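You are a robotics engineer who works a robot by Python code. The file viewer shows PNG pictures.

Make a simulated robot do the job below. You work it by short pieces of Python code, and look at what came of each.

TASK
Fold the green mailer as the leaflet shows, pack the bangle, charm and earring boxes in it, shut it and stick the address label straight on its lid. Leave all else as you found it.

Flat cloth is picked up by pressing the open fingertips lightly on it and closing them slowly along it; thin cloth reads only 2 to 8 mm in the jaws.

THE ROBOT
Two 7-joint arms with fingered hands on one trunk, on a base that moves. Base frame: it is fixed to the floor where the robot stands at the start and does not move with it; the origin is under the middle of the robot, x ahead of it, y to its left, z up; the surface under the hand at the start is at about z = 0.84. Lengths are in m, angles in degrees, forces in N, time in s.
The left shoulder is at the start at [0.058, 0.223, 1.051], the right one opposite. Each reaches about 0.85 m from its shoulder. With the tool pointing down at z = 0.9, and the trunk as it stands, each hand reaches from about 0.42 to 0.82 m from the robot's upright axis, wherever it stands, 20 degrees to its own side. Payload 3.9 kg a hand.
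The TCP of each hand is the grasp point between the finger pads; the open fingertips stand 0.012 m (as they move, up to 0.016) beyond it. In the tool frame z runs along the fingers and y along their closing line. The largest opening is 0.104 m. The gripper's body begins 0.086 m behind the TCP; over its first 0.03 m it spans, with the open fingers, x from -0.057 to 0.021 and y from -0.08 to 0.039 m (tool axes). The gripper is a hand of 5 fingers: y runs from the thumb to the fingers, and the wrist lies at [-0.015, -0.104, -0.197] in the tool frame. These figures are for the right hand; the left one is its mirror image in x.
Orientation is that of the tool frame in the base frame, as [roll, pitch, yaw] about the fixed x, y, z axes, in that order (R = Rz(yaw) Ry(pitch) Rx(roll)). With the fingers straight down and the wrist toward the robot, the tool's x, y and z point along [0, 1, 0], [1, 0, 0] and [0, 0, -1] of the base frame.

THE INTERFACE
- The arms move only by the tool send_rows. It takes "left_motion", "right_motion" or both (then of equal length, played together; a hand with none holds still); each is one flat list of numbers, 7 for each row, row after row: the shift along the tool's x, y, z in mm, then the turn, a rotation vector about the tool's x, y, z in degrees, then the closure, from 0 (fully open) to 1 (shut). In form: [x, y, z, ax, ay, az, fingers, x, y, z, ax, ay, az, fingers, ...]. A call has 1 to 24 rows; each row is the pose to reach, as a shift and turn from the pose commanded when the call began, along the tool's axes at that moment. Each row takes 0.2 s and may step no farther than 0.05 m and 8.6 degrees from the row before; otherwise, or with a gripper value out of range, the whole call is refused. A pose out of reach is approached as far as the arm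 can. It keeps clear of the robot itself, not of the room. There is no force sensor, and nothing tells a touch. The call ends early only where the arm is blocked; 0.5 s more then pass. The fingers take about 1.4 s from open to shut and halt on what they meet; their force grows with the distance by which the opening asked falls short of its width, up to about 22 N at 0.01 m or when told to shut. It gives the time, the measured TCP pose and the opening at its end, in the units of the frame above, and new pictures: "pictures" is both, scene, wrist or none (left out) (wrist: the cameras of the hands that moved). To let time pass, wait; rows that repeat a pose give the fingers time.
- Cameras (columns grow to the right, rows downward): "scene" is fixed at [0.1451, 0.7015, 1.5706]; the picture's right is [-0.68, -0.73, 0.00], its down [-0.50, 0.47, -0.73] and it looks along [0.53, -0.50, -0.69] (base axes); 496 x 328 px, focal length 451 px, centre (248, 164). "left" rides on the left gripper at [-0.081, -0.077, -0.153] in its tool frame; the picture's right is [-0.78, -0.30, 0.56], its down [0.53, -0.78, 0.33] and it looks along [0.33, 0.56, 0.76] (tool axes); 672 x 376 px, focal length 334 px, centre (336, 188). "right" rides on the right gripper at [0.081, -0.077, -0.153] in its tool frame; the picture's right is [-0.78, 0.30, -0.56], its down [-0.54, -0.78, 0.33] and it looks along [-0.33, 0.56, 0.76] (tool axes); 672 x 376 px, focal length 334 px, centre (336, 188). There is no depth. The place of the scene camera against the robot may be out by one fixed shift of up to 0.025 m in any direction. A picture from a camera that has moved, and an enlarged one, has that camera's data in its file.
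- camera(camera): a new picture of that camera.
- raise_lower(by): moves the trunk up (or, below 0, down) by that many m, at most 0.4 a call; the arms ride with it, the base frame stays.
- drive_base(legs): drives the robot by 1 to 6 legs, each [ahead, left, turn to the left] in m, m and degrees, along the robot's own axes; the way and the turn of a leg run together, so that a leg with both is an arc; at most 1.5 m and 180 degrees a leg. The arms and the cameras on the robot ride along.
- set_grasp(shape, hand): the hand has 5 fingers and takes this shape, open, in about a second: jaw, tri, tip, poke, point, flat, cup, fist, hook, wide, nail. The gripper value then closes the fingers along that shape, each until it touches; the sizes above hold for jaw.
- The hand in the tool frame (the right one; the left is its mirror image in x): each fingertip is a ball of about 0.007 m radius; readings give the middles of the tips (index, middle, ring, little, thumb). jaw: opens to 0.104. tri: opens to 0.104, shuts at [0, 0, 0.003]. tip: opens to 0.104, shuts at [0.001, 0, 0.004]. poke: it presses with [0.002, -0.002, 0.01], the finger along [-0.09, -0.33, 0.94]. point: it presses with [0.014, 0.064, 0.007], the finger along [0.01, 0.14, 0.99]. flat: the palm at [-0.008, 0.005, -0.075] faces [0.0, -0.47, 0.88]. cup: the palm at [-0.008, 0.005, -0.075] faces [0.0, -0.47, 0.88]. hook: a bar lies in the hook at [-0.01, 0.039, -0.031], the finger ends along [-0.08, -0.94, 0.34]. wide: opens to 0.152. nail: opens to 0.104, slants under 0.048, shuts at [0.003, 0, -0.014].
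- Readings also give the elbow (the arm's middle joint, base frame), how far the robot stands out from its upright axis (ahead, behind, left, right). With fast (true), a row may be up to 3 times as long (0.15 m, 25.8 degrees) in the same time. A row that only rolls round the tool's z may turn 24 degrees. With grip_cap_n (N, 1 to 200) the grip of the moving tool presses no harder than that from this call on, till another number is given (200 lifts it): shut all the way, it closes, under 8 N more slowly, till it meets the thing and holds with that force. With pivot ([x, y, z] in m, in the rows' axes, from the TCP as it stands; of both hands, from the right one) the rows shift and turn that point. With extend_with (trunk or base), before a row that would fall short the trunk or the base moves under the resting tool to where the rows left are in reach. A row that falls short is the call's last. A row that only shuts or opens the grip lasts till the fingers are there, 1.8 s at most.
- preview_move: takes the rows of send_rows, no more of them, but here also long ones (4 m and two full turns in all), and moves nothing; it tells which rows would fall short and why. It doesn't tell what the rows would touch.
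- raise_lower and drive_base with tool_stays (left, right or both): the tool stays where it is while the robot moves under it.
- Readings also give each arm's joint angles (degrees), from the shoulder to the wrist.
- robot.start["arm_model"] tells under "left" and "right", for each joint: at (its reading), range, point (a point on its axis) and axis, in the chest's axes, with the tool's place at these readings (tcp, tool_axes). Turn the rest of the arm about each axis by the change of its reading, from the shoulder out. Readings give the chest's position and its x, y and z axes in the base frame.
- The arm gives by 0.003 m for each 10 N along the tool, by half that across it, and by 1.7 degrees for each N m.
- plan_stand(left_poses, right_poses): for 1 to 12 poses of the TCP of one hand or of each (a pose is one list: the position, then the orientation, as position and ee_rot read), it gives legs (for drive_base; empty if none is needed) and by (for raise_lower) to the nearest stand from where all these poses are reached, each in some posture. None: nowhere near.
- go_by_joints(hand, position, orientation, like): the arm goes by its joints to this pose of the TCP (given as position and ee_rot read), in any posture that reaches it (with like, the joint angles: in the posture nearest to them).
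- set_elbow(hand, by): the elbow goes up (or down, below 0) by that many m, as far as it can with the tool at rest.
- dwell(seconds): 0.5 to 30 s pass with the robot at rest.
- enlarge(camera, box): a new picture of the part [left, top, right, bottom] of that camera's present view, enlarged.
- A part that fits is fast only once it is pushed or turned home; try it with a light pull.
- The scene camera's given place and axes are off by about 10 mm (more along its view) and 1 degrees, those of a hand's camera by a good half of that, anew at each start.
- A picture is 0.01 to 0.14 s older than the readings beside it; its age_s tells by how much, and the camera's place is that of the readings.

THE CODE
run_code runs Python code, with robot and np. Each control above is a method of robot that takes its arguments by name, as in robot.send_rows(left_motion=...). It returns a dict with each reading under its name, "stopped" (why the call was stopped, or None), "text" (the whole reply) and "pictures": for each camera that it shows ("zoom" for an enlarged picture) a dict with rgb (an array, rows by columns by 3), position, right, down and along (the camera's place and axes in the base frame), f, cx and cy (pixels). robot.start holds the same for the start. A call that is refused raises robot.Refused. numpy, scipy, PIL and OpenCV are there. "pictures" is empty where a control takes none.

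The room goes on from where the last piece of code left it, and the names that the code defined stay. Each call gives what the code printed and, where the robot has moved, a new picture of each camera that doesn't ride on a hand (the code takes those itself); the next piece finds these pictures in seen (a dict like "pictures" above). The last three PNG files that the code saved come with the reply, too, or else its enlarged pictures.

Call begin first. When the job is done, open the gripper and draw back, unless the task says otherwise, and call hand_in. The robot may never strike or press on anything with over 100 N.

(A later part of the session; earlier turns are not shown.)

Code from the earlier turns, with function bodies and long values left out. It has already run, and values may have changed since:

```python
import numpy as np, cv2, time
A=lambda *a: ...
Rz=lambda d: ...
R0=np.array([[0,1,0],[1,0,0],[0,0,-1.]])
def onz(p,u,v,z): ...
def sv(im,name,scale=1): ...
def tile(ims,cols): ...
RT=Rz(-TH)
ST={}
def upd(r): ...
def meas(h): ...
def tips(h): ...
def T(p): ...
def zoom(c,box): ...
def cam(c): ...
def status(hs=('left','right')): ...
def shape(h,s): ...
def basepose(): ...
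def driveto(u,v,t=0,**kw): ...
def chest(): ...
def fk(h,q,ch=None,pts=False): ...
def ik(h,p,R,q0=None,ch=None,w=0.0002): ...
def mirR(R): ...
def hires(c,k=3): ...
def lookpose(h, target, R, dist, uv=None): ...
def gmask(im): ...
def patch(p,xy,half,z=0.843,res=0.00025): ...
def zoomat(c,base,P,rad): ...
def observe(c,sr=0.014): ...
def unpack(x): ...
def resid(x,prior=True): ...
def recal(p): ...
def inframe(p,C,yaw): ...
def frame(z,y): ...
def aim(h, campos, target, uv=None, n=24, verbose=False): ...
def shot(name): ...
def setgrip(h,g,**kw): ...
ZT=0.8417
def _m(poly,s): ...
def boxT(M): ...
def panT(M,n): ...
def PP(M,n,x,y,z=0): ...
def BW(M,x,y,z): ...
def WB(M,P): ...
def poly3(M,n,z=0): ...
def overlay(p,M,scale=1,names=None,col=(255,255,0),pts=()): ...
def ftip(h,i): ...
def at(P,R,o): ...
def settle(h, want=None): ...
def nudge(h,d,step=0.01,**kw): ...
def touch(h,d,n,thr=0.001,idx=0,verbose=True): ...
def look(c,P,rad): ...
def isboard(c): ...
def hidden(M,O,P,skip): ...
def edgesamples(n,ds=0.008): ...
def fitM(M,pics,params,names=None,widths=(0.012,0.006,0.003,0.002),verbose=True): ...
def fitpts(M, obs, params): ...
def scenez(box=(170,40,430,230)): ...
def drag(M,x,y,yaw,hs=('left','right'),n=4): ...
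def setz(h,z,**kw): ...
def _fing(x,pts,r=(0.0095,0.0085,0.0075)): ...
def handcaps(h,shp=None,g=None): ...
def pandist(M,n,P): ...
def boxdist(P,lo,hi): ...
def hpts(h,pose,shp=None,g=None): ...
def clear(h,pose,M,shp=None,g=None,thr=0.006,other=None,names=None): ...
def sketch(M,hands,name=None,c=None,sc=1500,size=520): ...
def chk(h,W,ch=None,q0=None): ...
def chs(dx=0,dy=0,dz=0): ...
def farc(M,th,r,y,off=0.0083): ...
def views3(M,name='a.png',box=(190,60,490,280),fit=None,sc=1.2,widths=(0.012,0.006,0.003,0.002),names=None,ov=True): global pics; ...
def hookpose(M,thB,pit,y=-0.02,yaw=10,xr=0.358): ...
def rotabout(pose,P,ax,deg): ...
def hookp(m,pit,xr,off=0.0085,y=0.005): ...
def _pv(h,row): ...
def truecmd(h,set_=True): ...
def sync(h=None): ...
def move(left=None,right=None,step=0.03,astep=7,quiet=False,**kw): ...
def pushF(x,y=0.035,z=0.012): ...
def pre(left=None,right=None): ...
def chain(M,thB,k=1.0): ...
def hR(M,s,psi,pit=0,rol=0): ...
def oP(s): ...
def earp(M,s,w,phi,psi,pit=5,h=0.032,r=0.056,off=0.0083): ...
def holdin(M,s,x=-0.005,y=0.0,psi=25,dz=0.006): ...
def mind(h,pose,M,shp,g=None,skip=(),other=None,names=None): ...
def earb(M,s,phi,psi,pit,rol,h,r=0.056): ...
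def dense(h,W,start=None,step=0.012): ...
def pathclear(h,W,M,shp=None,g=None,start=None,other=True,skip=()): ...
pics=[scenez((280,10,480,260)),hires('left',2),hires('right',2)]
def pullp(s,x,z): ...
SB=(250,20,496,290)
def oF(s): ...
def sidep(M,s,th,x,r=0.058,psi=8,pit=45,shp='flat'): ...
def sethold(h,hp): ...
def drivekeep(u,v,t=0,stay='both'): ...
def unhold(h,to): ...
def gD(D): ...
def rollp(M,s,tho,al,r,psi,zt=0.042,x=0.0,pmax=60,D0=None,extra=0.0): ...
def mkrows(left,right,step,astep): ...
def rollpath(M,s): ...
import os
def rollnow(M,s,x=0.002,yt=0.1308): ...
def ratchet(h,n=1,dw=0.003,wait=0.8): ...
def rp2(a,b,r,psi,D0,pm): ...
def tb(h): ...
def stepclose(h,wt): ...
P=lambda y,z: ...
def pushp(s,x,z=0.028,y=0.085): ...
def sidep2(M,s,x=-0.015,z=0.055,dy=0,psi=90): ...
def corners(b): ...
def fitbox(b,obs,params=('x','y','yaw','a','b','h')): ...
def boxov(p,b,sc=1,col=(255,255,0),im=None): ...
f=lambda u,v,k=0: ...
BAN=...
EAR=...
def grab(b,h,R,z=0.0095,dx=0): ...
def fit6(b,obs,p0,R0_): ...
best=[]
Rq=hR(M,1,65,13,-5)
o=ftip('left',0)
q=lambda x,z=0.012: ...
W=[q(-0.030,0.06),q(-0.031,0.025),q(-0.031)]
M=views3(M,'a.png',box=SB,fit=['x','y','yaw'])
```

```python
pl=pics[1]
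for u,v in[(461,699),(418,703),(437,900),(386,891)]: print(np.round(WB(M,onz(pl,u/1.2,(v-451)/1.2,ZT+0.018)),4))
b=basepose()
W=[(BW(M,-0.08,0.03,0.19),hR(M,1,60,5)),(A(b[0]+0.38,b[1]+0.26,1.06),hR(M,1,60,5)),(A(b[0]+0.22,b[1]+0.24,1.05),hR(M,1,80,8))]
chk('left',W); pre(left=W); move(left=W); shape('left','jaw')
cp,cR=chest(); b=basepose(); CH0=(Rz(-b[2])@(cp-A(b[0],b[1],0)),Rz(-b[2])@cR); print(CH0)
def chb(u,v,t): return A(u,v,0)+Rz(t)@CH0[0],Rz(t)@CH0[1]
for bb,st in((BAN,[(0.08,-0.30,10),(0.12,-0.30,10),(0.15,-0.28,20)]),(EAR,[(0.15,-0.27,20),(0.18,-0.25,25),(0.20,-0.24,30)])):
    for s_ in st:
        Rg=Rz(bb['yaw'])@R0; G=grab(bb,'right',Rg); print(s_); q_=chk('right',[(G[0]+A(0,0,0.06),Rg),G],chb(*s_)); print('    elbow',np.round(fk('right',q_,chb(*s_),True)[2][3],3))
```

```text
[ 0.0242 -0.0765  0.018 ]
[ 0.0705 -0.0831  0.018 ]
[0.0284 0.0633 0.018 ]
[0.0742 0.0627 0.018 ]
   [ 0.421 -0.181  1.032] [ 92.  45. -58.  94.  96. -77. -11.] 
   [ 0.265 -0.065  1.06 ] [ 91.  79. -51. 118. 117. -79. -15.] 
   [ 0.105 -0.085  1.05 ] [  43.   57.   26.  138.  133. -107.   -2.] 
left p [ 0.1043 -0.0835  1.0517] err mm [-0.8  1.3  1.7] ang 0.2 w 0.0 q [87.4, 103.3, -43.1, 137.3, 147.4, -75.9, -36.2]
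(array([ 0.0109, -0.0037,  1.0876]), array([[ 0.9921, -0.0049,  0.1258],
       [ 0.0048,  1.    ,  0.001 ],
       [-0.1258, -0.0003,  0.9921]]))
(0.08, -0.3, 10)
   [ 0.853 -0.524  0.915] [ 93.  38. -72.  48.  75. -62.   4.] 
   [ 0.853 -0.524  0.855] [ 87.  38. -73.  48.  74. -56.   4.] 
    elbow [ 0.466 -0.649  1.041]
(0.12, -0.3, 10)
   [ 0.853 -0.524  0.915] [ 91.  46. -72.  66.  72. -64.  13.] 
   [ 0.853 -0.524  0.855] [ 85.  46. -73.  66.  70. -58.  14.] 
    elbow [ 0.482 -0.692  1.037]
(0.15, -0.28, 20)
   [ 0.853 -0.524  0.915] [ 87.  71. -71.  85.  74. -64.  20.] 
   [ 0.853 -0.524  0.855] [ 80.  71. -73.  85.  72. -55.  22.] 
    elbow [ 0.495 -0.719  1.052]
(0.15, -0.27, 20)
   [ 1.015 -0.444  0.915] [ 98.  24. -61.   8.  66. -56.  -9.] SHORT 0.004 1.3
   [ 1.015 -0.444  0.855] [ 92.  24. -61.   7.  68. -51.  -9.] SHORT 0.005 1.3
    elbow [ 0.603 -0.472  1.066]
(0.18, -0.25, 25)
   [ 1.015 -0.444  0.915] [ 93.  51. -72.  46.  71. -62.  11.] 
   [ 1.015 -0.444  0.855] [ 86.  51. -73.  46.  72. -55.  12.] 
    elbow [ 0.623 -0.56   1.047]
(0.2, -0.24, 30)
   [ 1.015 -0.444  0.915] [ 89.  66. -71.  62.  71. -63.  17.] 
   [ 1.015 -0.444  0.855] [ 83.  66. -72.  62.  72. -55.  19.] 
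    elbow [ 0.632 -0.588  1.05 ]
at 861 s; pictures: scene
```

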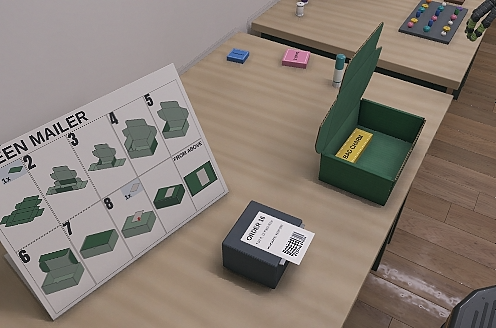

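```python
b=basepose()
W=[(A(b[0]+0.42,b[1]-0.36,1.08),Rz(10)@R0,0.08)]
chk('right',W); pre(right=W); move(right=W)
driveto(-0.06,-0.29,12); print(np.round(meas('right')[0],3),np.round(meas('left')[0],3))
driveto(0.10,-0.29,12); status()
Rg=Rz(BAN['yaw'])@R0; G=grab(BAN,'right',Rg,dx=0.004); gB=1-0.096/0.104
W=[(A(0.72,-0.56,1.03),Rg,gB),(G[0]+A(-0.01,0,0.10),Rg,gB)]
pathclear('right',W,M); pre(right=W+[G]); move(right=W)
pr_=cam('right'); sv(boxov(pr_,EAR,2,im=boxov(pr_,BAN,2)),'a.png')
```

```text
[ 0.305 -0.685  1.08 ] [104.  79. -58. 115.  91. -91.  27.] 
right p [ 0.3022 -0.6857  1.0785] err mm [-2.9 -0.8 -1.5] ang 0.4 w 0.0963 q [102.2, 80.1, -56.5, 116.0, 91.4, -90.9, 26.7]
left true-cmd mm [ 2.1 -0.5 -0.7] deg 0.08
right true-cmd mm [ 2.3  1.  -1.7] deg 0.20
base [-0.0558 -0.295  12.4   ] None
[ 0.422 -0.556  1.081] [ 0.102 -0.009  1.052]
left true-cmd mm [ 0.3 -0.4 -0.9] deg 0.11
right true-cmd mm [-0.2  1.  -0.2] deg 0.10
base [ 0.1028 -0.2924 11.6   ] None
left p [ 0.2641 -0.0059  1.0519] err mm [-0.3  0.4  0.9] ang 0.1 w 0.1025 q [89.7, 102.6, -45.9, 137.2, 146.7, -76.2, -35.9]
right p [ 0.5788 -0.5564  1.0786] err mm [ 0.2 -1.   0.2] ang 0.1 w 0.0963 q [102.3, 80.0, -56.5, 115.9, 91.4, -91.1, 26.7]
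path clearance 79.4 mm stick th2
right p [ 0.8434 -0.5178  0.9565] err mm [1.1 2.1 1.3] ang 0.2 w 0.0963 q [91.8, 45.3, -65.1, 60.9, 70.9, -70.0, 8.7]
at 870 s; pictures: scene, a.png
```

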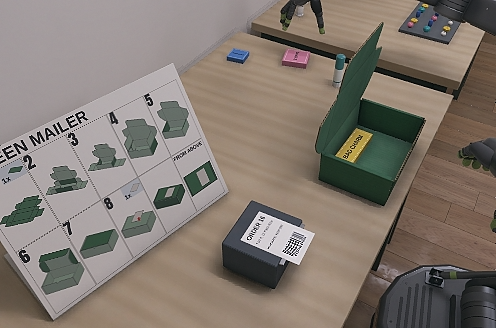

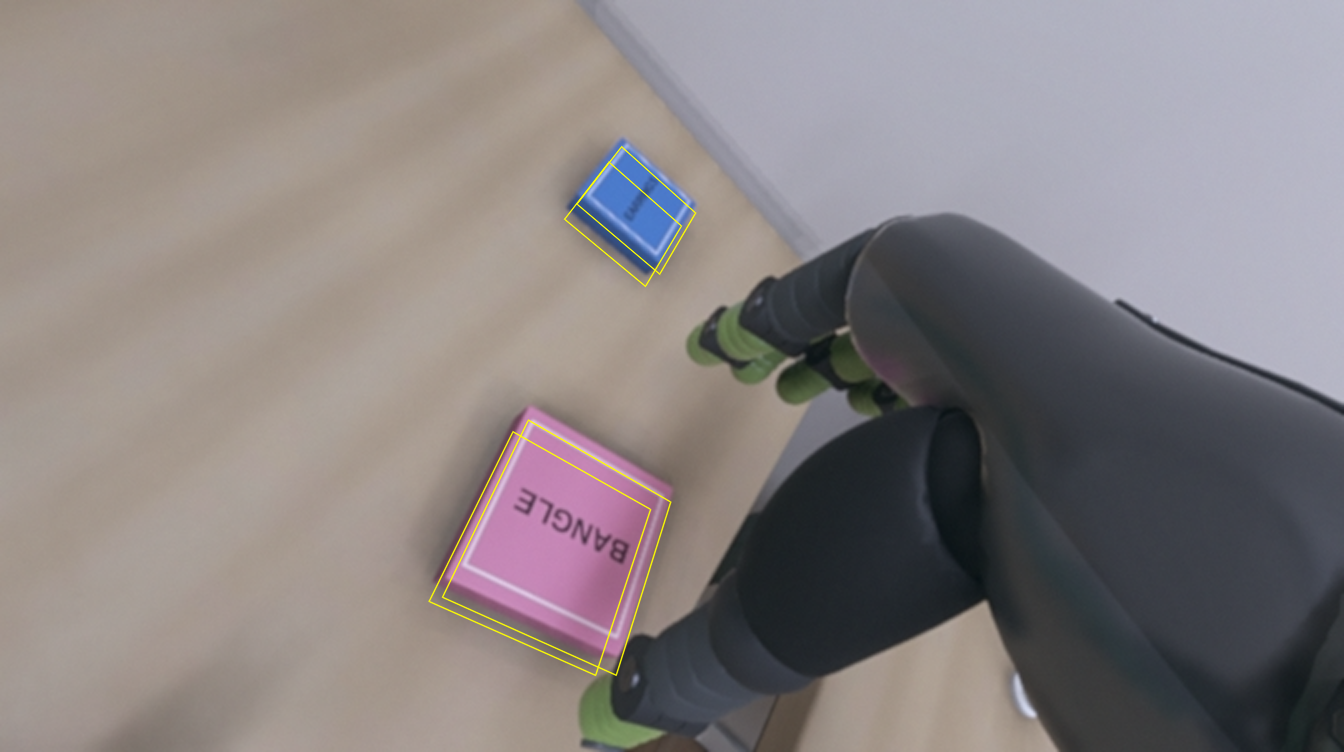

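```python
BAN=fitbox(BAN,[(pr_,530/2,406/2,'flt'),(pr_,673/2,487/2,'frt'),(pr_,621/2,656/2,'nrt'),(pr_,445/2,579/2,'nlt'),(pr_,434/2,583/2,'nlb')],('x','y','yaw'))
EAR=fitbox(EAR,[(pr_,623/2,138/2,'flt'),(pr_,696/2,204/2,'frt'),(pr_,661/2,261/2,'nrt'),(pr_,567/2,207/2,'nlb'),(pr_,648/2,274/2,'nrb')],('x','y','yaw'))
Rg=Rz(BAN['yaw'])@R0; G=grab(BAN,'right',Rg,dx=-0.006)
move(right=[(G[0]+A(0,0,0.06),Rg),(G[0]+A(0,0,0.024),Rg)],step=0.02)
def inb(b,P): return np.round((P-A(b['x'],b['y'],ZT))@Rz(b['yaw']),4)
print(inb(BAN,tips('right')))
pr2=cam('right'); sv(boxov(pr2,BAN,2),'a.png')
```

```text
{'x': 0.8591, 'y': -0.5208, 'yaw': 16.4997, 'a': 0.0743, 'b': 0.0733, 'h': 0.017} [0.3 0.6 0.7 0.9 0.3]
{'x': 1.0214, 'y': -0.4411, 'yaw': 9.7065, 'a': 0.0541, 'b': 0.0538, 'h': 0.0142} [0.8 0.7 0.6 0.3 0.7]
right p [ 0.8605 -0.5272  0.8778] err mm [-0.3 -0.7 -1.4] ang 0.2 w 0.0963 q [85.4, 43.3, -66.8, 54.4, 71.8, -60.3, 4.2]
[[ 0.0513 -0.0002  0.0316]
 [ 0.0552 -0.0168  0.0324]
 [ 0.0563 -0.0355  0.0355]
 [ 0.0543 -0.0487  0.0536]
 [-0.0567 -0.0063  0.0323]]
at 871 s; pictures: scene, a.png
```

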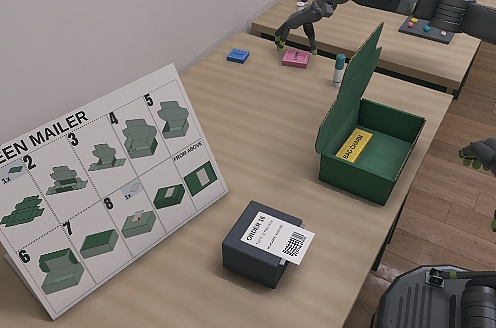

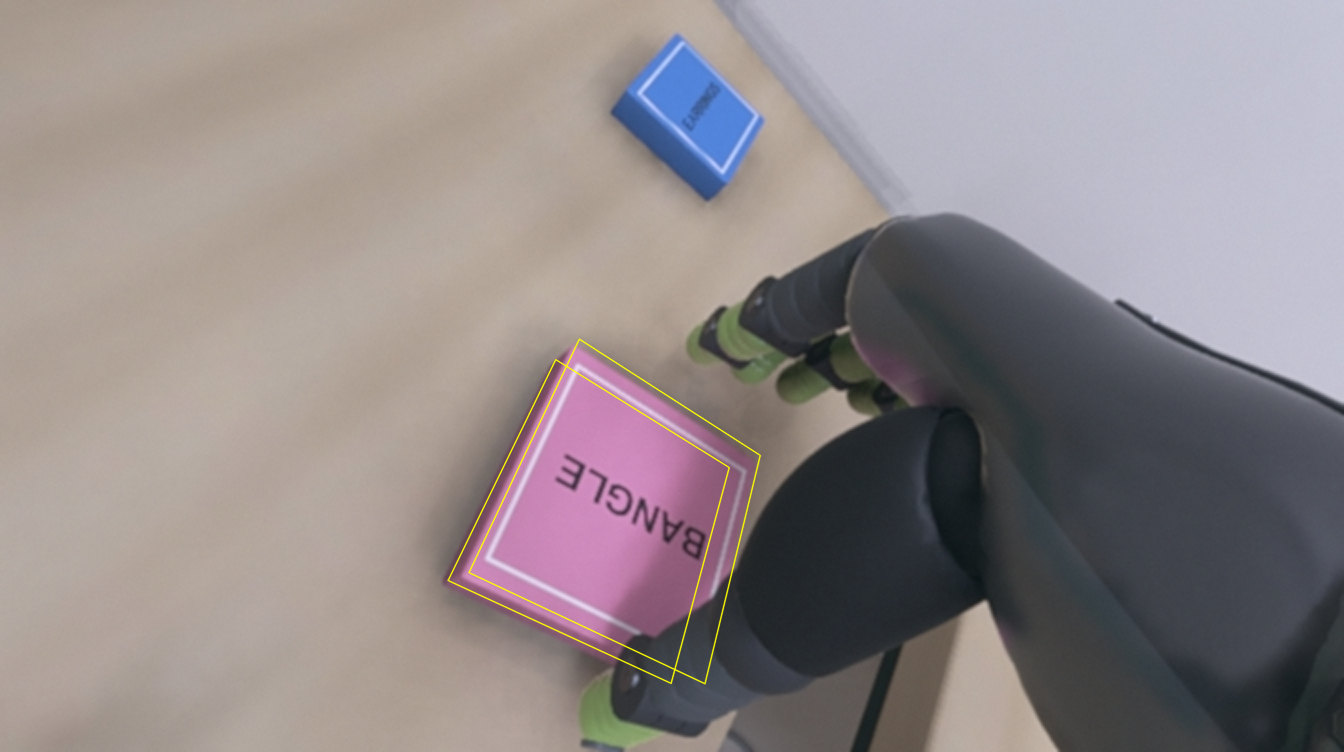

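```python
G=grab(BAN,'right',Rg,dx=0.005,z=0.0105); G=(G[0]+A(-0.001,0,0),Rg)
move(right=[(G[0]+A(0,0,0.02),Rg),G],step=0.01); print(inb(BAN,tips('right')))
setgrip('right',1,grip_cap_n=10); upd(robot.dwell(seconds=1.0)); print(ST['right_width'],inb(BAN,tips('right')))
move(right=(G[0]+A(0,0,0.04),Rg),step=0.01); upd(robot.dwell(seconds=0.5)); print(ST['right_width'])
pr3=cam('right'); bb=dict(BAN); bb['z0']=ZT+0.04; sv(tile([boxov(pr3,bb),zoom('scene',[255,10,345,70])],2),'a.png',1.3)
```

```text
right p [ 0.8577 -0.5154  0.8559] err mm [ 1.   0.6 -0.3] ang 0.1 w 0.0963 q [82.9, 43.2, -67.0, 56.4, 70.2, -58.3, 6.7]
[[ 0.052   0.0119  0.0097]
 [ 0.0559 -0.0047  0.0105]
 [ 0.057  -0.0234  0.0136]
 [ 0.055  -0.0365  0.0317]
 [-0.056   0.0058  0.0104]]
0.0743 [[ 0.0468  0.0101  0.008 ]
 [ 0.0448 -0.0062  0.01  ]
 [ 0.0449 -0.0216  0.0131]
 [ 0.0447 -0.0374  0.0262]
 [-0.0386  0.0056  0.0111]]
right p [ 0.8558 -0.5162  0.896 ] err mm [-0.9 -0.2 -0.2] ang 0.2 w 0.0743 q [86.5, 43.3, -65.7, 56.8, 70.4, -62.9, 6.3]
0.0743
at 877 s; pictures: scene, a.png
```

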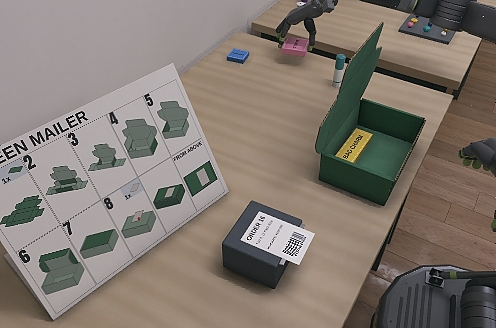

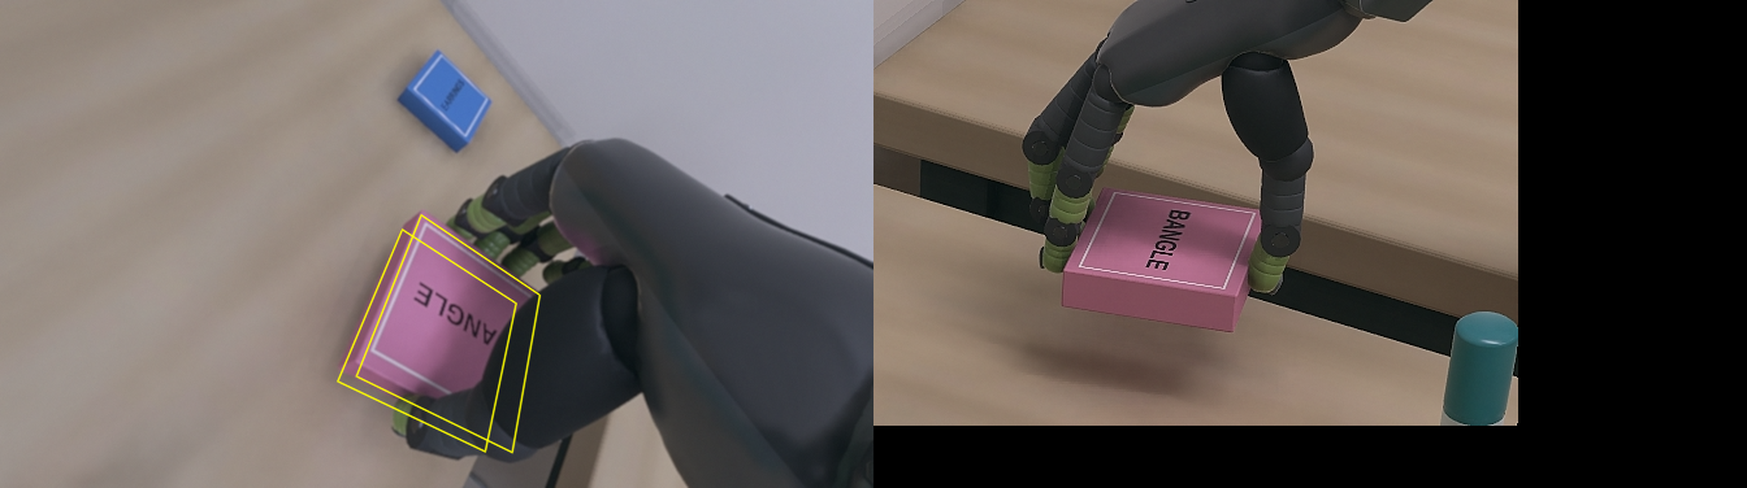

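```python
p,R=meas('right'); pI=A(BAN['x'],BAN['y'],ZT+0.04+0.0085)+Rz(BAN['yaw'])@A(0.003,0,0); IT=R.T@(pI-p); print(IT)
W=[(G[0]+A(-0.02,-0.01,0.16),Rg),(A(0.72,-0.56,1.05),Rg),(A(0.58,-0.556,1.06),Rz(25)@R0)]
pre(right=W); move(right=W,step=0.025)
driveto(-0.08,-0.26,12); driveto(-0.09,-0.17,0); print(ST['right_width'])
Rp=hR(M,-1,90,0); Pp=BW(M,-0.018,-0.044,0.0026+0.0085+0.001)-Rp@IT
W=[(BW(M,-0.11,-0.22,0.20),hR(M,-1,60,0)),(Pp+A(-0.02,0,0.14),hR(M,-1,85,0)),(Pp+A(-0.004,0.003,0.09),Rp),(Pp+A(0,0,0.025),Rp)]
pathclear('right',W,M,g=0.28); print(clear('right',(Pp,Rp),M,g=0.18,thr=0.02)); chk('right',W+[(Pp,Rp)]); pre(right=W+[(Pp,Rp)])
```

```text
[-0.0055  0.0048  0.0053]
right p [ 0.5784 -0.5563  1.061 ] err mm [-1.6 -0.3  1. ] ang 0.1 w 0.0738 q [96.5, 81.8, -54.1, 116.7, 92.1, -87.4, 22.5]
left true-cmd mm [ 1.7  0.2 -0.3] deg 0.05
right true-cmd mm [ 0.  -0.4 -0.9] deg 0.14
base [-0.0816 -0.2584 12.1   ] None
left true-cmd mm [ 2.1 -2.6 -1. ] deg 0.07
right true-cmd mm [ 1.1 -1.2 -1.6] deg 0.06
base [-0.0922 -0.1723 -0.1   ] None
0.0764
path clearance 11.1 mm iR th1
{'base': 'mid2:4 th2:4 idx2:4', 'eFR': 'th2:11 th1:12 th0:14', 'oR': 'th2:14 th1:15 th0:17', 'sR': 'th0:13 th1:18', 'iR': 'th2:8 th1:9 th0:11', 'table': 'mid2:7 th2:8 idx2:8'}
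   [ 0.394 -0.432  1.042] [ 91.  59. -53.  96. 105. -87. -21.] 
   [ 0.459 -0.26   0.999] [ 92.  29. -60.  75. 102. -87. -38.] 
   [ 0.475 -0.257  0.949] [ 88.  26. -62.  70. 102. -86. -48.] 
   [ 0.479 -0.26   0.884] [ 82.  27. -63.  69. 100. -81. -53.] 
   [ 0.479 -0.26   0.859] [ 80.  27. -64.  69.  99. -79. -54.]
at 885 s; pictures: scene
```

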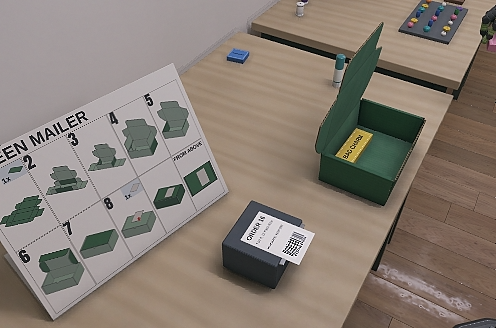

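```python
move(right=W,step=0.02); print(ST['right_width'],tb('right'))
p,R=meas('right'); c=p+R@IT; bb=dict(BAN); bb.update(x=c[0],y=c[1],z0=c[2]-0.0085,yaw=M['yaw'])
s_=scenez((320,90,430,190)); r_=cam('right')
sv(tile([boxov(s_,bb,1.3,col=(0,255,255),im=overlay(s_,M,1.3,names=['base'])),boxov(r_,bb,1.3,col=(0,255,255),im=overlay(r_,M,1.3,names=['base']))],2),'a.png')
```

```text
right p [ 0.4785 -0.2592  0.8829] err mm [-0.1  0.4 -1.2] ang 0.1 w 0.0749 q [82.3, 27.6, -63.9, 70.3, 100.1, -80.0, -52.3]
0.0749 [[-0.0292, -0.0007, 0.0366], [-0.0126, -0.0031, 0.037], [0.0044, -0.0023, 0.0411], [-0.0238, -0.0872, 0.0381]]
at 891 s; pictures: scene, a.png
```

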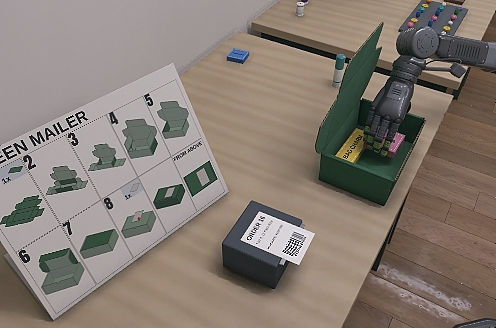

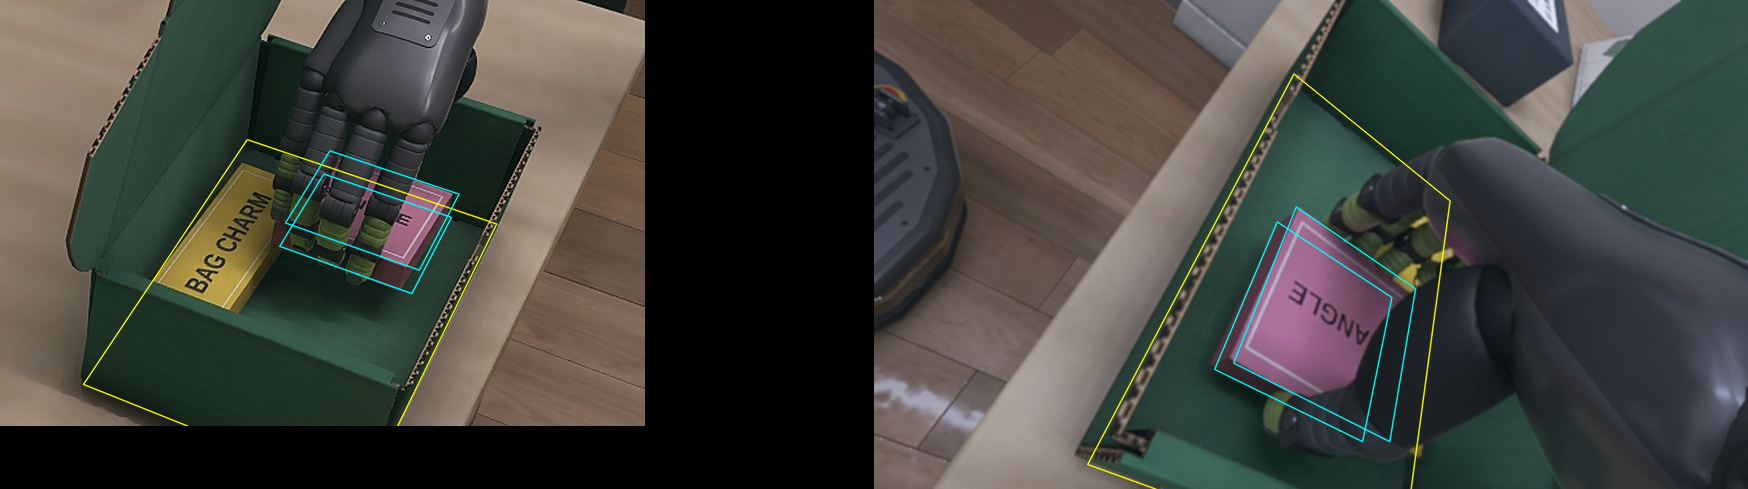

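```python
Pp=Pp+A(-0.003,0,0)
move(right=[(Pp+A(0,0,0.02),Rp),(Pp,Rp)],step=0.007); print(tb('right'))
setgrip('right',1-0.088/0.104,grip_cap_n=200); upd(robot.dwell(seconds=0.5)); print(tb('right'))
W2=[(Pp+A(0,0.002,0.03),Rp),(Pp+A(-0.004,0.004,0.10),Rp),(Pp+A(-0.03,-0.02,0.15),hR(M,-1,80,0))]
move(right=W2,step=0.015)
M=views3(M,'a.png',box=SB,fit=['x','y','yaw'])
```

```text
right p [ 0.4756 -0.2601  0.8593] err mm [ 0.1 -0.4  0.2] ang 0.1 w 0.0745 q [79.6, 28.0, -64.1, 70.9, 98.9, -78.1, -53.4]
[[-0.0321, -0.0015, 0.013], [-0.0155, -0.004, 0.0134], [0.0015, -0.0032, 0.0175], [-0.0266, -0.088, 0.0145]]
[[-0.0323, 0.002, 0.0141], [-0.0158, 0.0012, 0.0132], [0.0013, 0.0023, 0.0167], [-0.0268, -0.1007, 0.0147]]
right p [ 0.4459 -0.28    1.0091] err mm [ 0.3 -0.3  0. ] ang 0.4 w 0.0893 q [93.3, 34.6, -61.0, 82.5, 103.0, -84.9, -31.6]
fit {'x': 0.5012, 'y': -0.2109, 'yaw': 0.7} n 318 med 0.98 {}
at 898 s; pictures: scene, a.png
```

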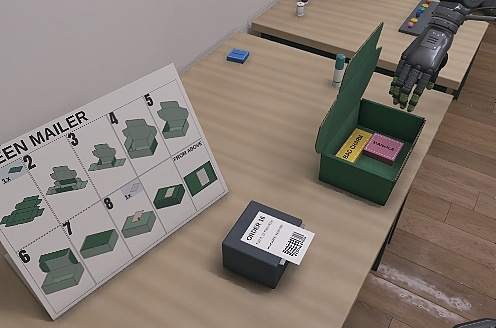

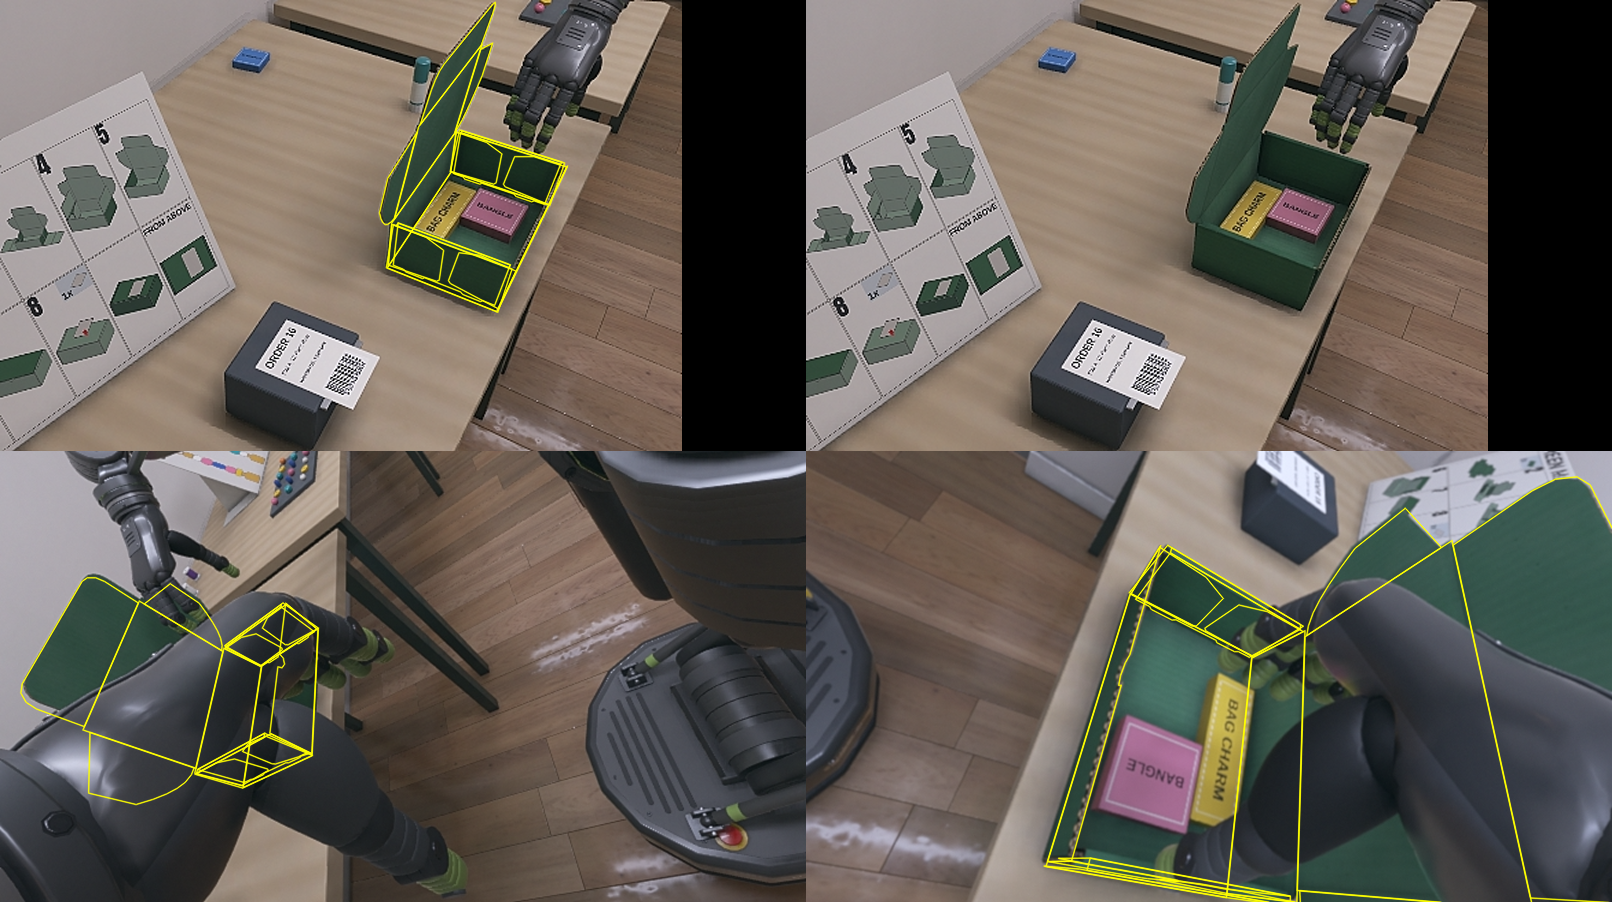

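```python
b=basepose()
W=[(BW(M,-0.11,-0.22,0.22),hR(M,-1,50,0)),(A(b[0]+0.36,b[1]-0.48,1.07),Rz(0)@R0,1-0.078/0.104)]
chk('right',W); pathclear('right',W,M); pre(right=W); move(right=W)
driveto(-0.06,-0.255,25); print(np.round(meas('right')[0],3),np.round(meas('left')[0],3))
driveto(0.11,-0.255,25); print(np.round(meas('right')[0],3),np.round(meas('left')[0],3),ST['stands out'])
sv(tile([cam('left'),cam('right')],2),'a.png')
```

```text
[ 0.394 -0.432  1.062] [ 96.  60. -56.  99. 102. -86.  -9.] 
   [ 0.268 -0.652  1.07 ] [ 99.  99. -56. 111.  95. -88.  14.] 
path clearance 62.1 mm tuck palm
right p [ 0.2693 -0.6524  1.0677] err mm [ 1.5 -0.  -2.3] ang 0.2 w 0.0806 q [92.5, 99.8, -50.2, 111.1, 95.7, -86.2, 13.4]
left true-cmd mm [ 3.   0.  -0.6] deg 0.17
right true-cmd mm [ 0.7 -1.4 -0.3] deg 0.14
base [-0.0528 -0.2511 25.5   ] None
[ 0.473 -0.533  1.069] [0.032 0.063 1.052]
left true-cmd mm [ 0.9  1.1 -1.6] deg 0.11
right true-cmd mm [-0.7 -0.5  0.6] deg 0.09
base [ 0.1075 -0.2521 24.7   ] None
[ 0.634 -0.544  1.068] [0.201 0.056 1.053] [0.433, 0.414, 0.618, 0.611]
at 907 s; pictures: scene, a.png
```

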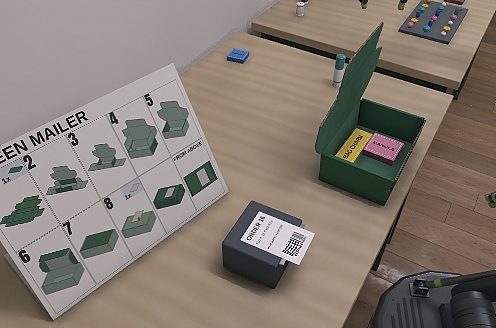

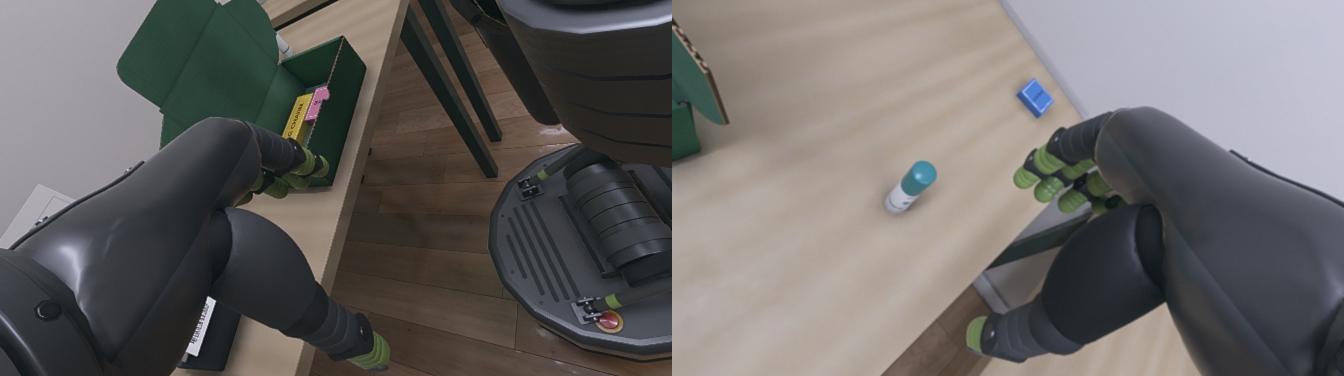

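```python
driveto(0.185,-0.25,25)
Rg=Rz(EAR['yaw'])@R0; G=grab(EAR,'right',Rg,dx=0.005,z=0.009); gE=1-0.078/0.104
W=[(A(0.85,-0.51,1.03),Rz(15)@R0),(G[0]+A(-0.015,-0.003,0.08),Rg),(G[0]+A(0,0,0.028),Rg)]
q_=chk('right',W+[G]); print(np.round(fk('right',q_,None,True)[2],3))
pathclear('right',W,M); pre(right=W+[G]); move(right=W,step=0.025); print(inb(EAR,tips('right')),RT@np.array(ST['right_elbow']))
pr2=cam('right'); sv(tile([boxov(pr2,EAR,1.5),cam('left')],2),'a.png')
```

```text
left true-cmd mm [ 2.8  1.5 -0.7] deg 0.09
right true-cmd mm [0.7 0.6 0.2] deg 0.18
base [ 0.1786 -0.2561 24.9   ] None
   [ 0.85 -0.51  1.03] [ 91.  78. -56.  90.  76. -83.  19.] 
   [ 1.006 -0.439  0.935] [ 91.  49. -64.  48.  65. -67.  12.] 
   [ 1.021 -0.436  0.883] [ 87.  45. -64.  40.  66. -60.   8.] 
   [ 1.021 -0.436  0.855] [ 84.  45. -64.  40.  66. -57.   9.] 
[[ 0.286 -0.377  1.084]
 [ 0.316 -0.441  1.084]
 [ 0.406 -0.475  1.068]
 [ 0.626 -0.538  1.038]
 [ 0.724 -0.528  1.038]
 [ 0.92  -0.469  1.052]
 [ 0.953 -0.463  1.008]]
path clearance 30.7 mm table mid2
right p [ 1.0214 -0.4326  0.8829] err mm [0.9 3.6 0.2] ang 0.2 w 0.0806 q [84.8, 44.9, -57.1, 41.4, 60.8, -61.9, 8.2]
[[ 0.0475  0.0141  0.0378]
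 [ 0.0477 -0.0024  0.0376]
 [ 0.0484 -0.0197  0.0411]
 [ 0.0495 -0.034   0.0559]
 [-0.0459  0.0089  0.0379]] [ 0.6282 -0.5332  1.0406]
at 913 s; pictures: scene
```

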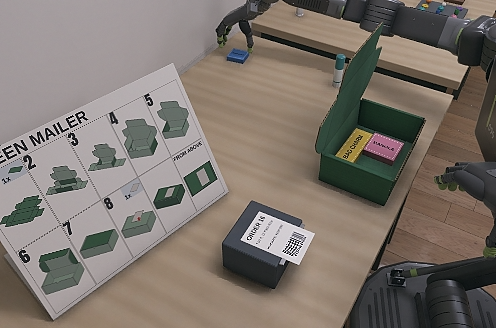

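```python
pr2=cam('right'); sv(tile([boxov(pr2,EAR,1.5),cam('left')],2),'b.png')
```

```text
at 913 s; pictures: none, as the robot has not moved
```

View b.png

```text
The path b.png is not an absolute path, it should start with `/`. Maybe you meant /b.png?
```

```python
print(os.getcwd(),[(n,os.path.getsize(n)) for n in os.listdir('.') if n.endswith('png')])
sv(boxov(pr2,EAR,2),'a.png')
```

```text
/workdir/runs/start0 [('a.png', 805913), ('c.png', 759630), ('b.png', 806358)]
at 913 s; pictures: a.png
```

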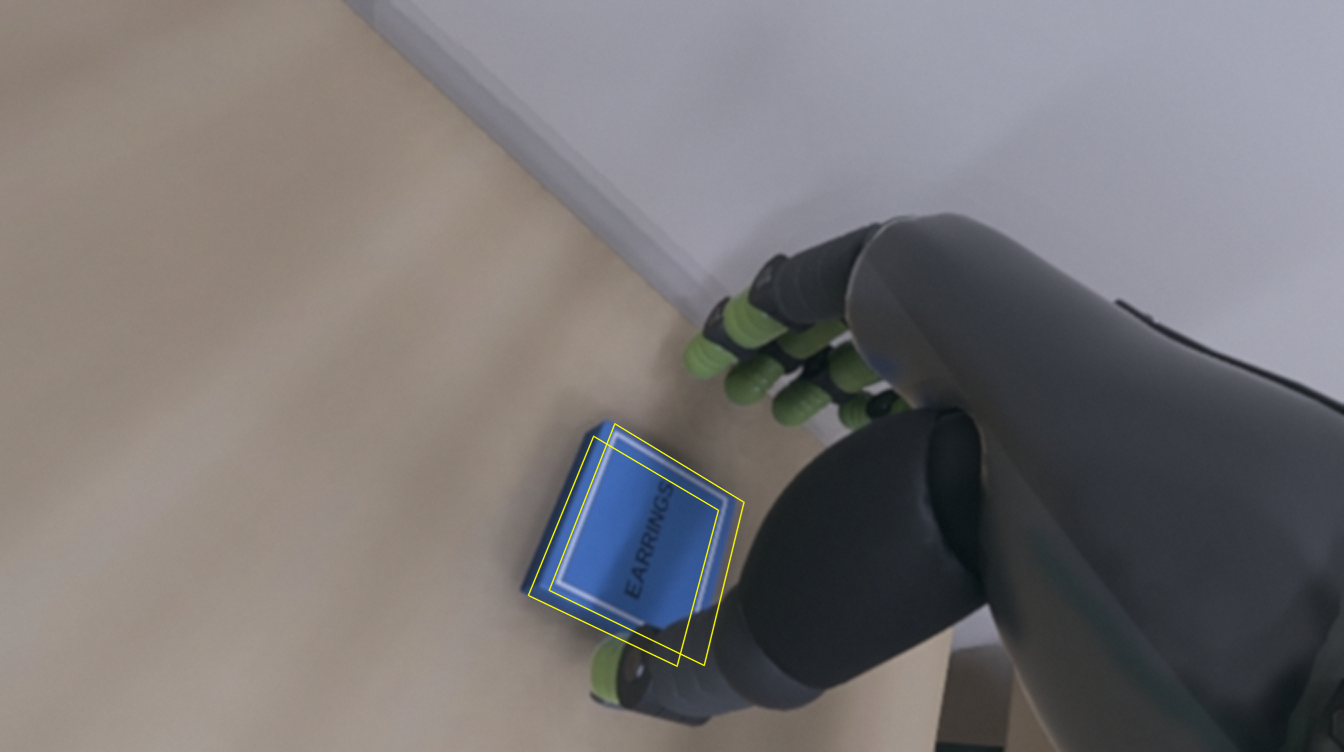

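```python
move(right=(G[0]+A(-0.001,0,0),Rg),step=0.01); print(inb(EAR,tips('right')))
setgrip('right',1,grip_cap_n=9); upd(robot.dwell(seconds=1.0)); print(ST['right_width'],inb(EAR,tips('right')))
move(right=(G[0]+A(-0.003,0,0.04),Rg),step=0.01); upd(robot.dwell(seconds=0.5)); print(ST['right_width'])
pr3=cam('right'); bb=dict(EAR); bb['z0']=ZT+0.04; bb['x']-=0.002; bb['y']+=0.003; sv(tile([boxov(pr3,bb),zoom('scene',[200,5,290,65])],2),'a.png',1.3)
```

```text
right p [ 1.0206 -0.4349  0.8558] err mm [1.  1.3 1.1] ang 0.2 w 0.0806 q [82.3, 45.7, -59.5, 41.9, 62.7, -58.4, 9.0]
[[ 0.0463  0.0119  0.0107]
 [ 0.0464 -0.0046  0.0105]
 [ 0.0471 -0.0219  0.0139]
 [ 0.0482 -0.0362  0.0288]
 [-0.0472  0.0069  0.0108]]
0.0463 [[ 0.0265  0.0115  0.0108]
 [ 0.0267 -0.0044  0.01  ]
 [ 0.0269 -0.0209  0.0142]
 [ 0.0225 -0.0356  0.0267]
 [-0.0382  0.0072  0.0117]]
right p [ 1.0185 -0.4373  0.8953] err mm [ 1.  -1.1  0.6] ang 0.2 w 0.0463 q [86.0, 46.3, -58.7, 43.3, 62.0, -63.1, 9.0]
0.0463
at 919 s; pictures: scene, a.png
```

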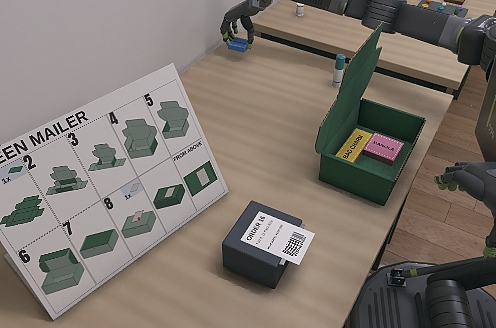

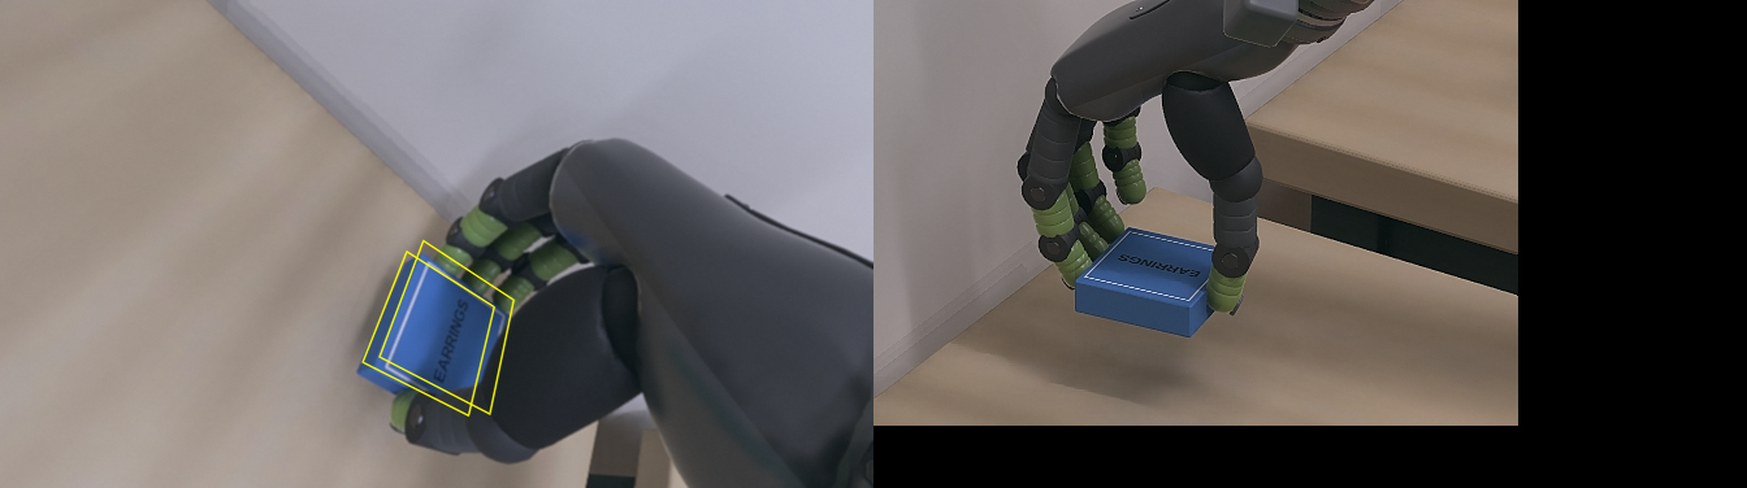

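```python
p,R=meas('right'); f_,t_=ftip('right',1),ftip('right',4); IT=A(-0.004,(f_[1]+t_[1])/2,0.0065); print(IT)
W=[(G[0]+A(-0.04,-0.01,0.12),Rg),(A(0.85,-0.51,1.04),Rz(15)@R0),(A(0.72,-0.55,1.07),Rz(25)@R0)]
pre(right=W); move(right=W,step=0.025)
driveto(-0.08,-0.25,25); driveto(-0.09,-0.13,0); print(ST['right_width'],meas('right')[0])
Rp=hR(M,-1,90,0); Pp=BW(M,-0.014,0.041,0.0026+0.007+0.001)-Rp@IT
W=[(BW(M,-0.11,-0.20,0.20),hR(M,-1,60,0)),(Pp+A(-0.025,-0.01,0.14),hR(M,-1,85,0)),(Pp+A(-0.006,-0.002,0.09),Rp),(Pp+A(-0.002,0,0.028),Rp)]
pathclear('right',W,M,g=0.5); print(clear('right',(Pp,Rp),M,g=0.42,thr=0.02)); chk('right',W+[(Pp,Rp)]); pre(right=W+[(Pp,Rp)])
move(right=W,step=0.02); print(ST['right_width'],tb('right'))
p,R=meas('right'); c=p+R@IT; bb=dict(EAR); bb.update(x=c[0],y=c[1],z0=c[2]-0.007,yaw=M['yaw'])
s_=scenez((320,100,430,200)); r_=cam('right')
sv(tile([boxov(s_,bb,1.3,col=(0,255,255),im=overlay(s_,M,1.3,names=['base'])),boxov(r_,bb,1.3,col=(0,255,255),im=overlay(r_,M,1.3,names=['base']))],2),'a.png')
```

```text
[-0.004  -0.0059  0.0065]
right p [ 0.7194 -0.5493  1.0703] err mm [-0.6  0.7  0.3] ang 0.2 w 0.0454 q [91.3, 99.1, -48.7, 108.5, 95.4, -86.7, 11.5]
left true-cmd mm [ 0.9  0.9 -0.5] deg 0.19
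right true-cmd mm [ 1.  -0.2 -0.5] deg 0.07
base [-0.0782 -0.2486 24.9   ] None
left true-cmd mm [ 2.4 -0.5 -0.7] deg 0.07
right true-cmd mm [-0.4 -0.7 -0.8] deg 0.12
base [-0.0895 -0.1299  0.1   ] None
0.0467 [ 0.2744 -0.6262  1.0708]
path clearance 4.2 mm sL mid0
{'base': 'th2:3 mid2:3 idx2:4', 'eBL': 'ring1:9 ring0:9 mid1:11', 'eFL': 'mid1:0 mid0:0 mid2:8', 'oL': 'mid1:8 mid0:8 ring1:13', 'sL': 'mid0:11 ring0:15 mid1:17', 'iL': 'mid1:2 mid0:2 ring1:7', 'table': 'th2:7 mid2:7 idx2:7'}
   [ 0.393 -0.412  1.042] [ 91.  60. -52.  95. 105. -89. -23.] 
   [ 0.458 -0.174  0.999] [ 93.  23. -61.  73. 100. -85. -35.] 
   [ 0.477 -0.166  0.949] [ 90.  19. -62.  66.  99. -84. -45.] 
   [ 0.481 -0.164  0.887] [ 84.  20. -64.  66.  97. -79. -49.] 
   [ 0.483 -0.164  0.859] [ 82.  19. -65.  65.  96. -77. -51.] 
right p [ 0.4828 -0.1657  0.8869] err mm [ 2.2 -1.5  0.1] ang 0.2 w 0.0461 q [83.9, 20.3, -64.0, 67.3, 97.1, -79.0, -48.1]
0.0461 [[-0.0242, 0.0717, 0.0412], [-0.0067, 0.0712, 0.0409], [0.0095, 0.0714, 0.0452], [-0.0177, 0.0064, 0.0422]]
at 938 s; pictures: scene, a.png
```

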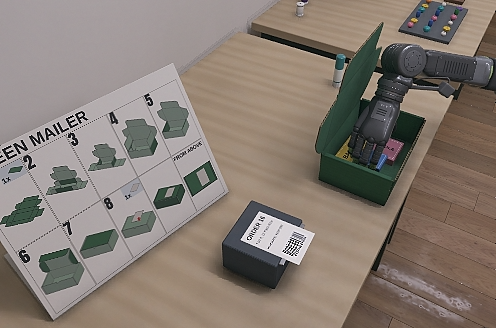

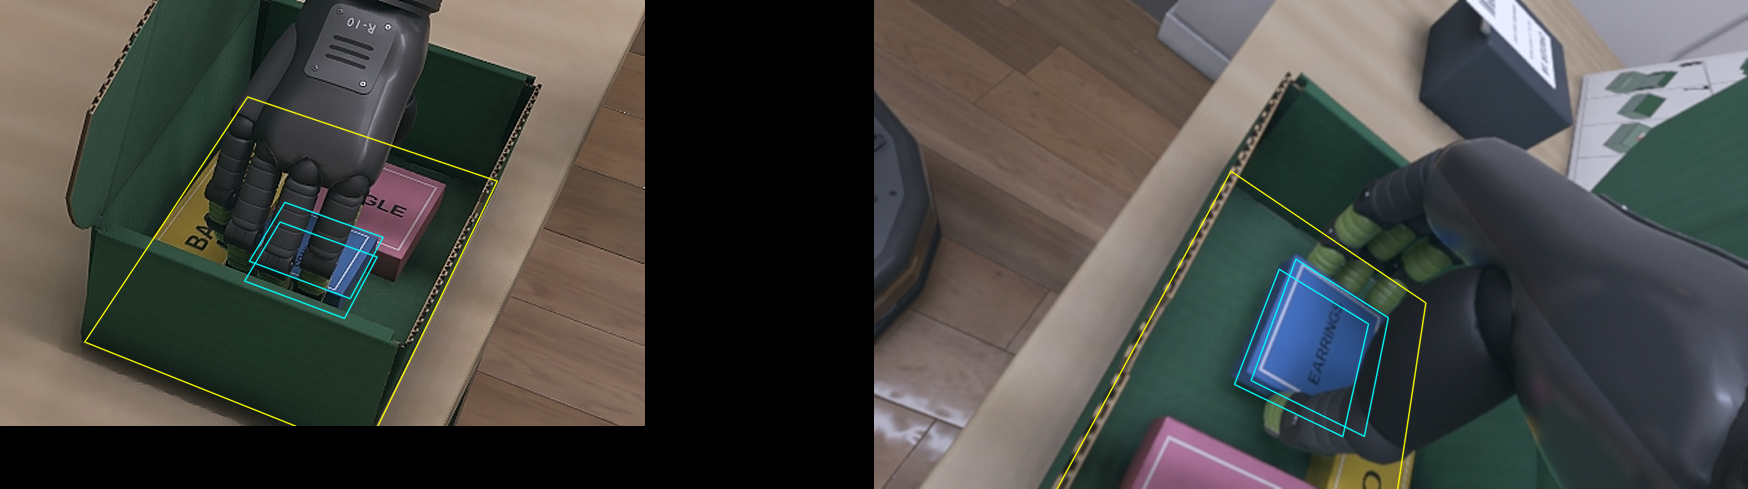

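```python
Pp=Pp+A(-0.002,0,0)
move(right=[(Pp+A(0,0,0.02),Rp),(Pp,Rp)],step=0.007); print(tb('right'))
move(right=(Pp+A(0,-0.002,0),Rp,1-0.062/0.104),grip_cap_n=200); upd(robot.dwell(seconds=0.5)); print(tb('right'))
W2=[(Pp+A(0,-0.004,0.02),Rp),(Pp+A(-0.004,-0.015,0.10),Rp),(Pp+A(-0.03,-0.10,0.15),hR(M,-1,80,0))]
move(right=W2,step=0.015)
M=views3(M,'a.png',box=SB,fit=['x','y','yaw'])
```

```text
right p [ 0.4817 -0.1642  0.8594] err mm [ 1.1 -0.   0.6] ang 0.2 w 0.046 q [81.1, 20.3, -64.4, 67.4, 95.7, -76.9, -49.4]
[[-0.0254, 0.0732, 0.0137], [-0.0079, 0.0727, 0.0134], [0.0087, 0.0716, 0.0176], [-0.0199, 0.0078, 0.0145]]
right p [ 0.4808 -0.1668  0.8606] err mm [ 0.1 -0.5  1.8] ang 0.2 w 0.0522 q [81.0, 20.5, -64.3, 67.5, 95.8, -77.1, -49.6]
[[-0.0258, 0.0819, 0.0152], [-0.0083, 0.0829, 0.0155], [0.0076, 0.0818, 0.0194], [-0.0196, 0.004, 0.0157]]
right p [ 0.4499 -0.2624  1.0087] err mm [-0.7  1.9 -0.1] ang 0.2 w 0.0632 q [92.4, 35.7, -57.9, 80.8, 102.8, -87.7, -34.0]
fit {'x': 0.5011, 'y': -0.2106, 'yaw': 0.6} n 335 med 1.10 {}
at 945 s; pictures: scene, a.png
```

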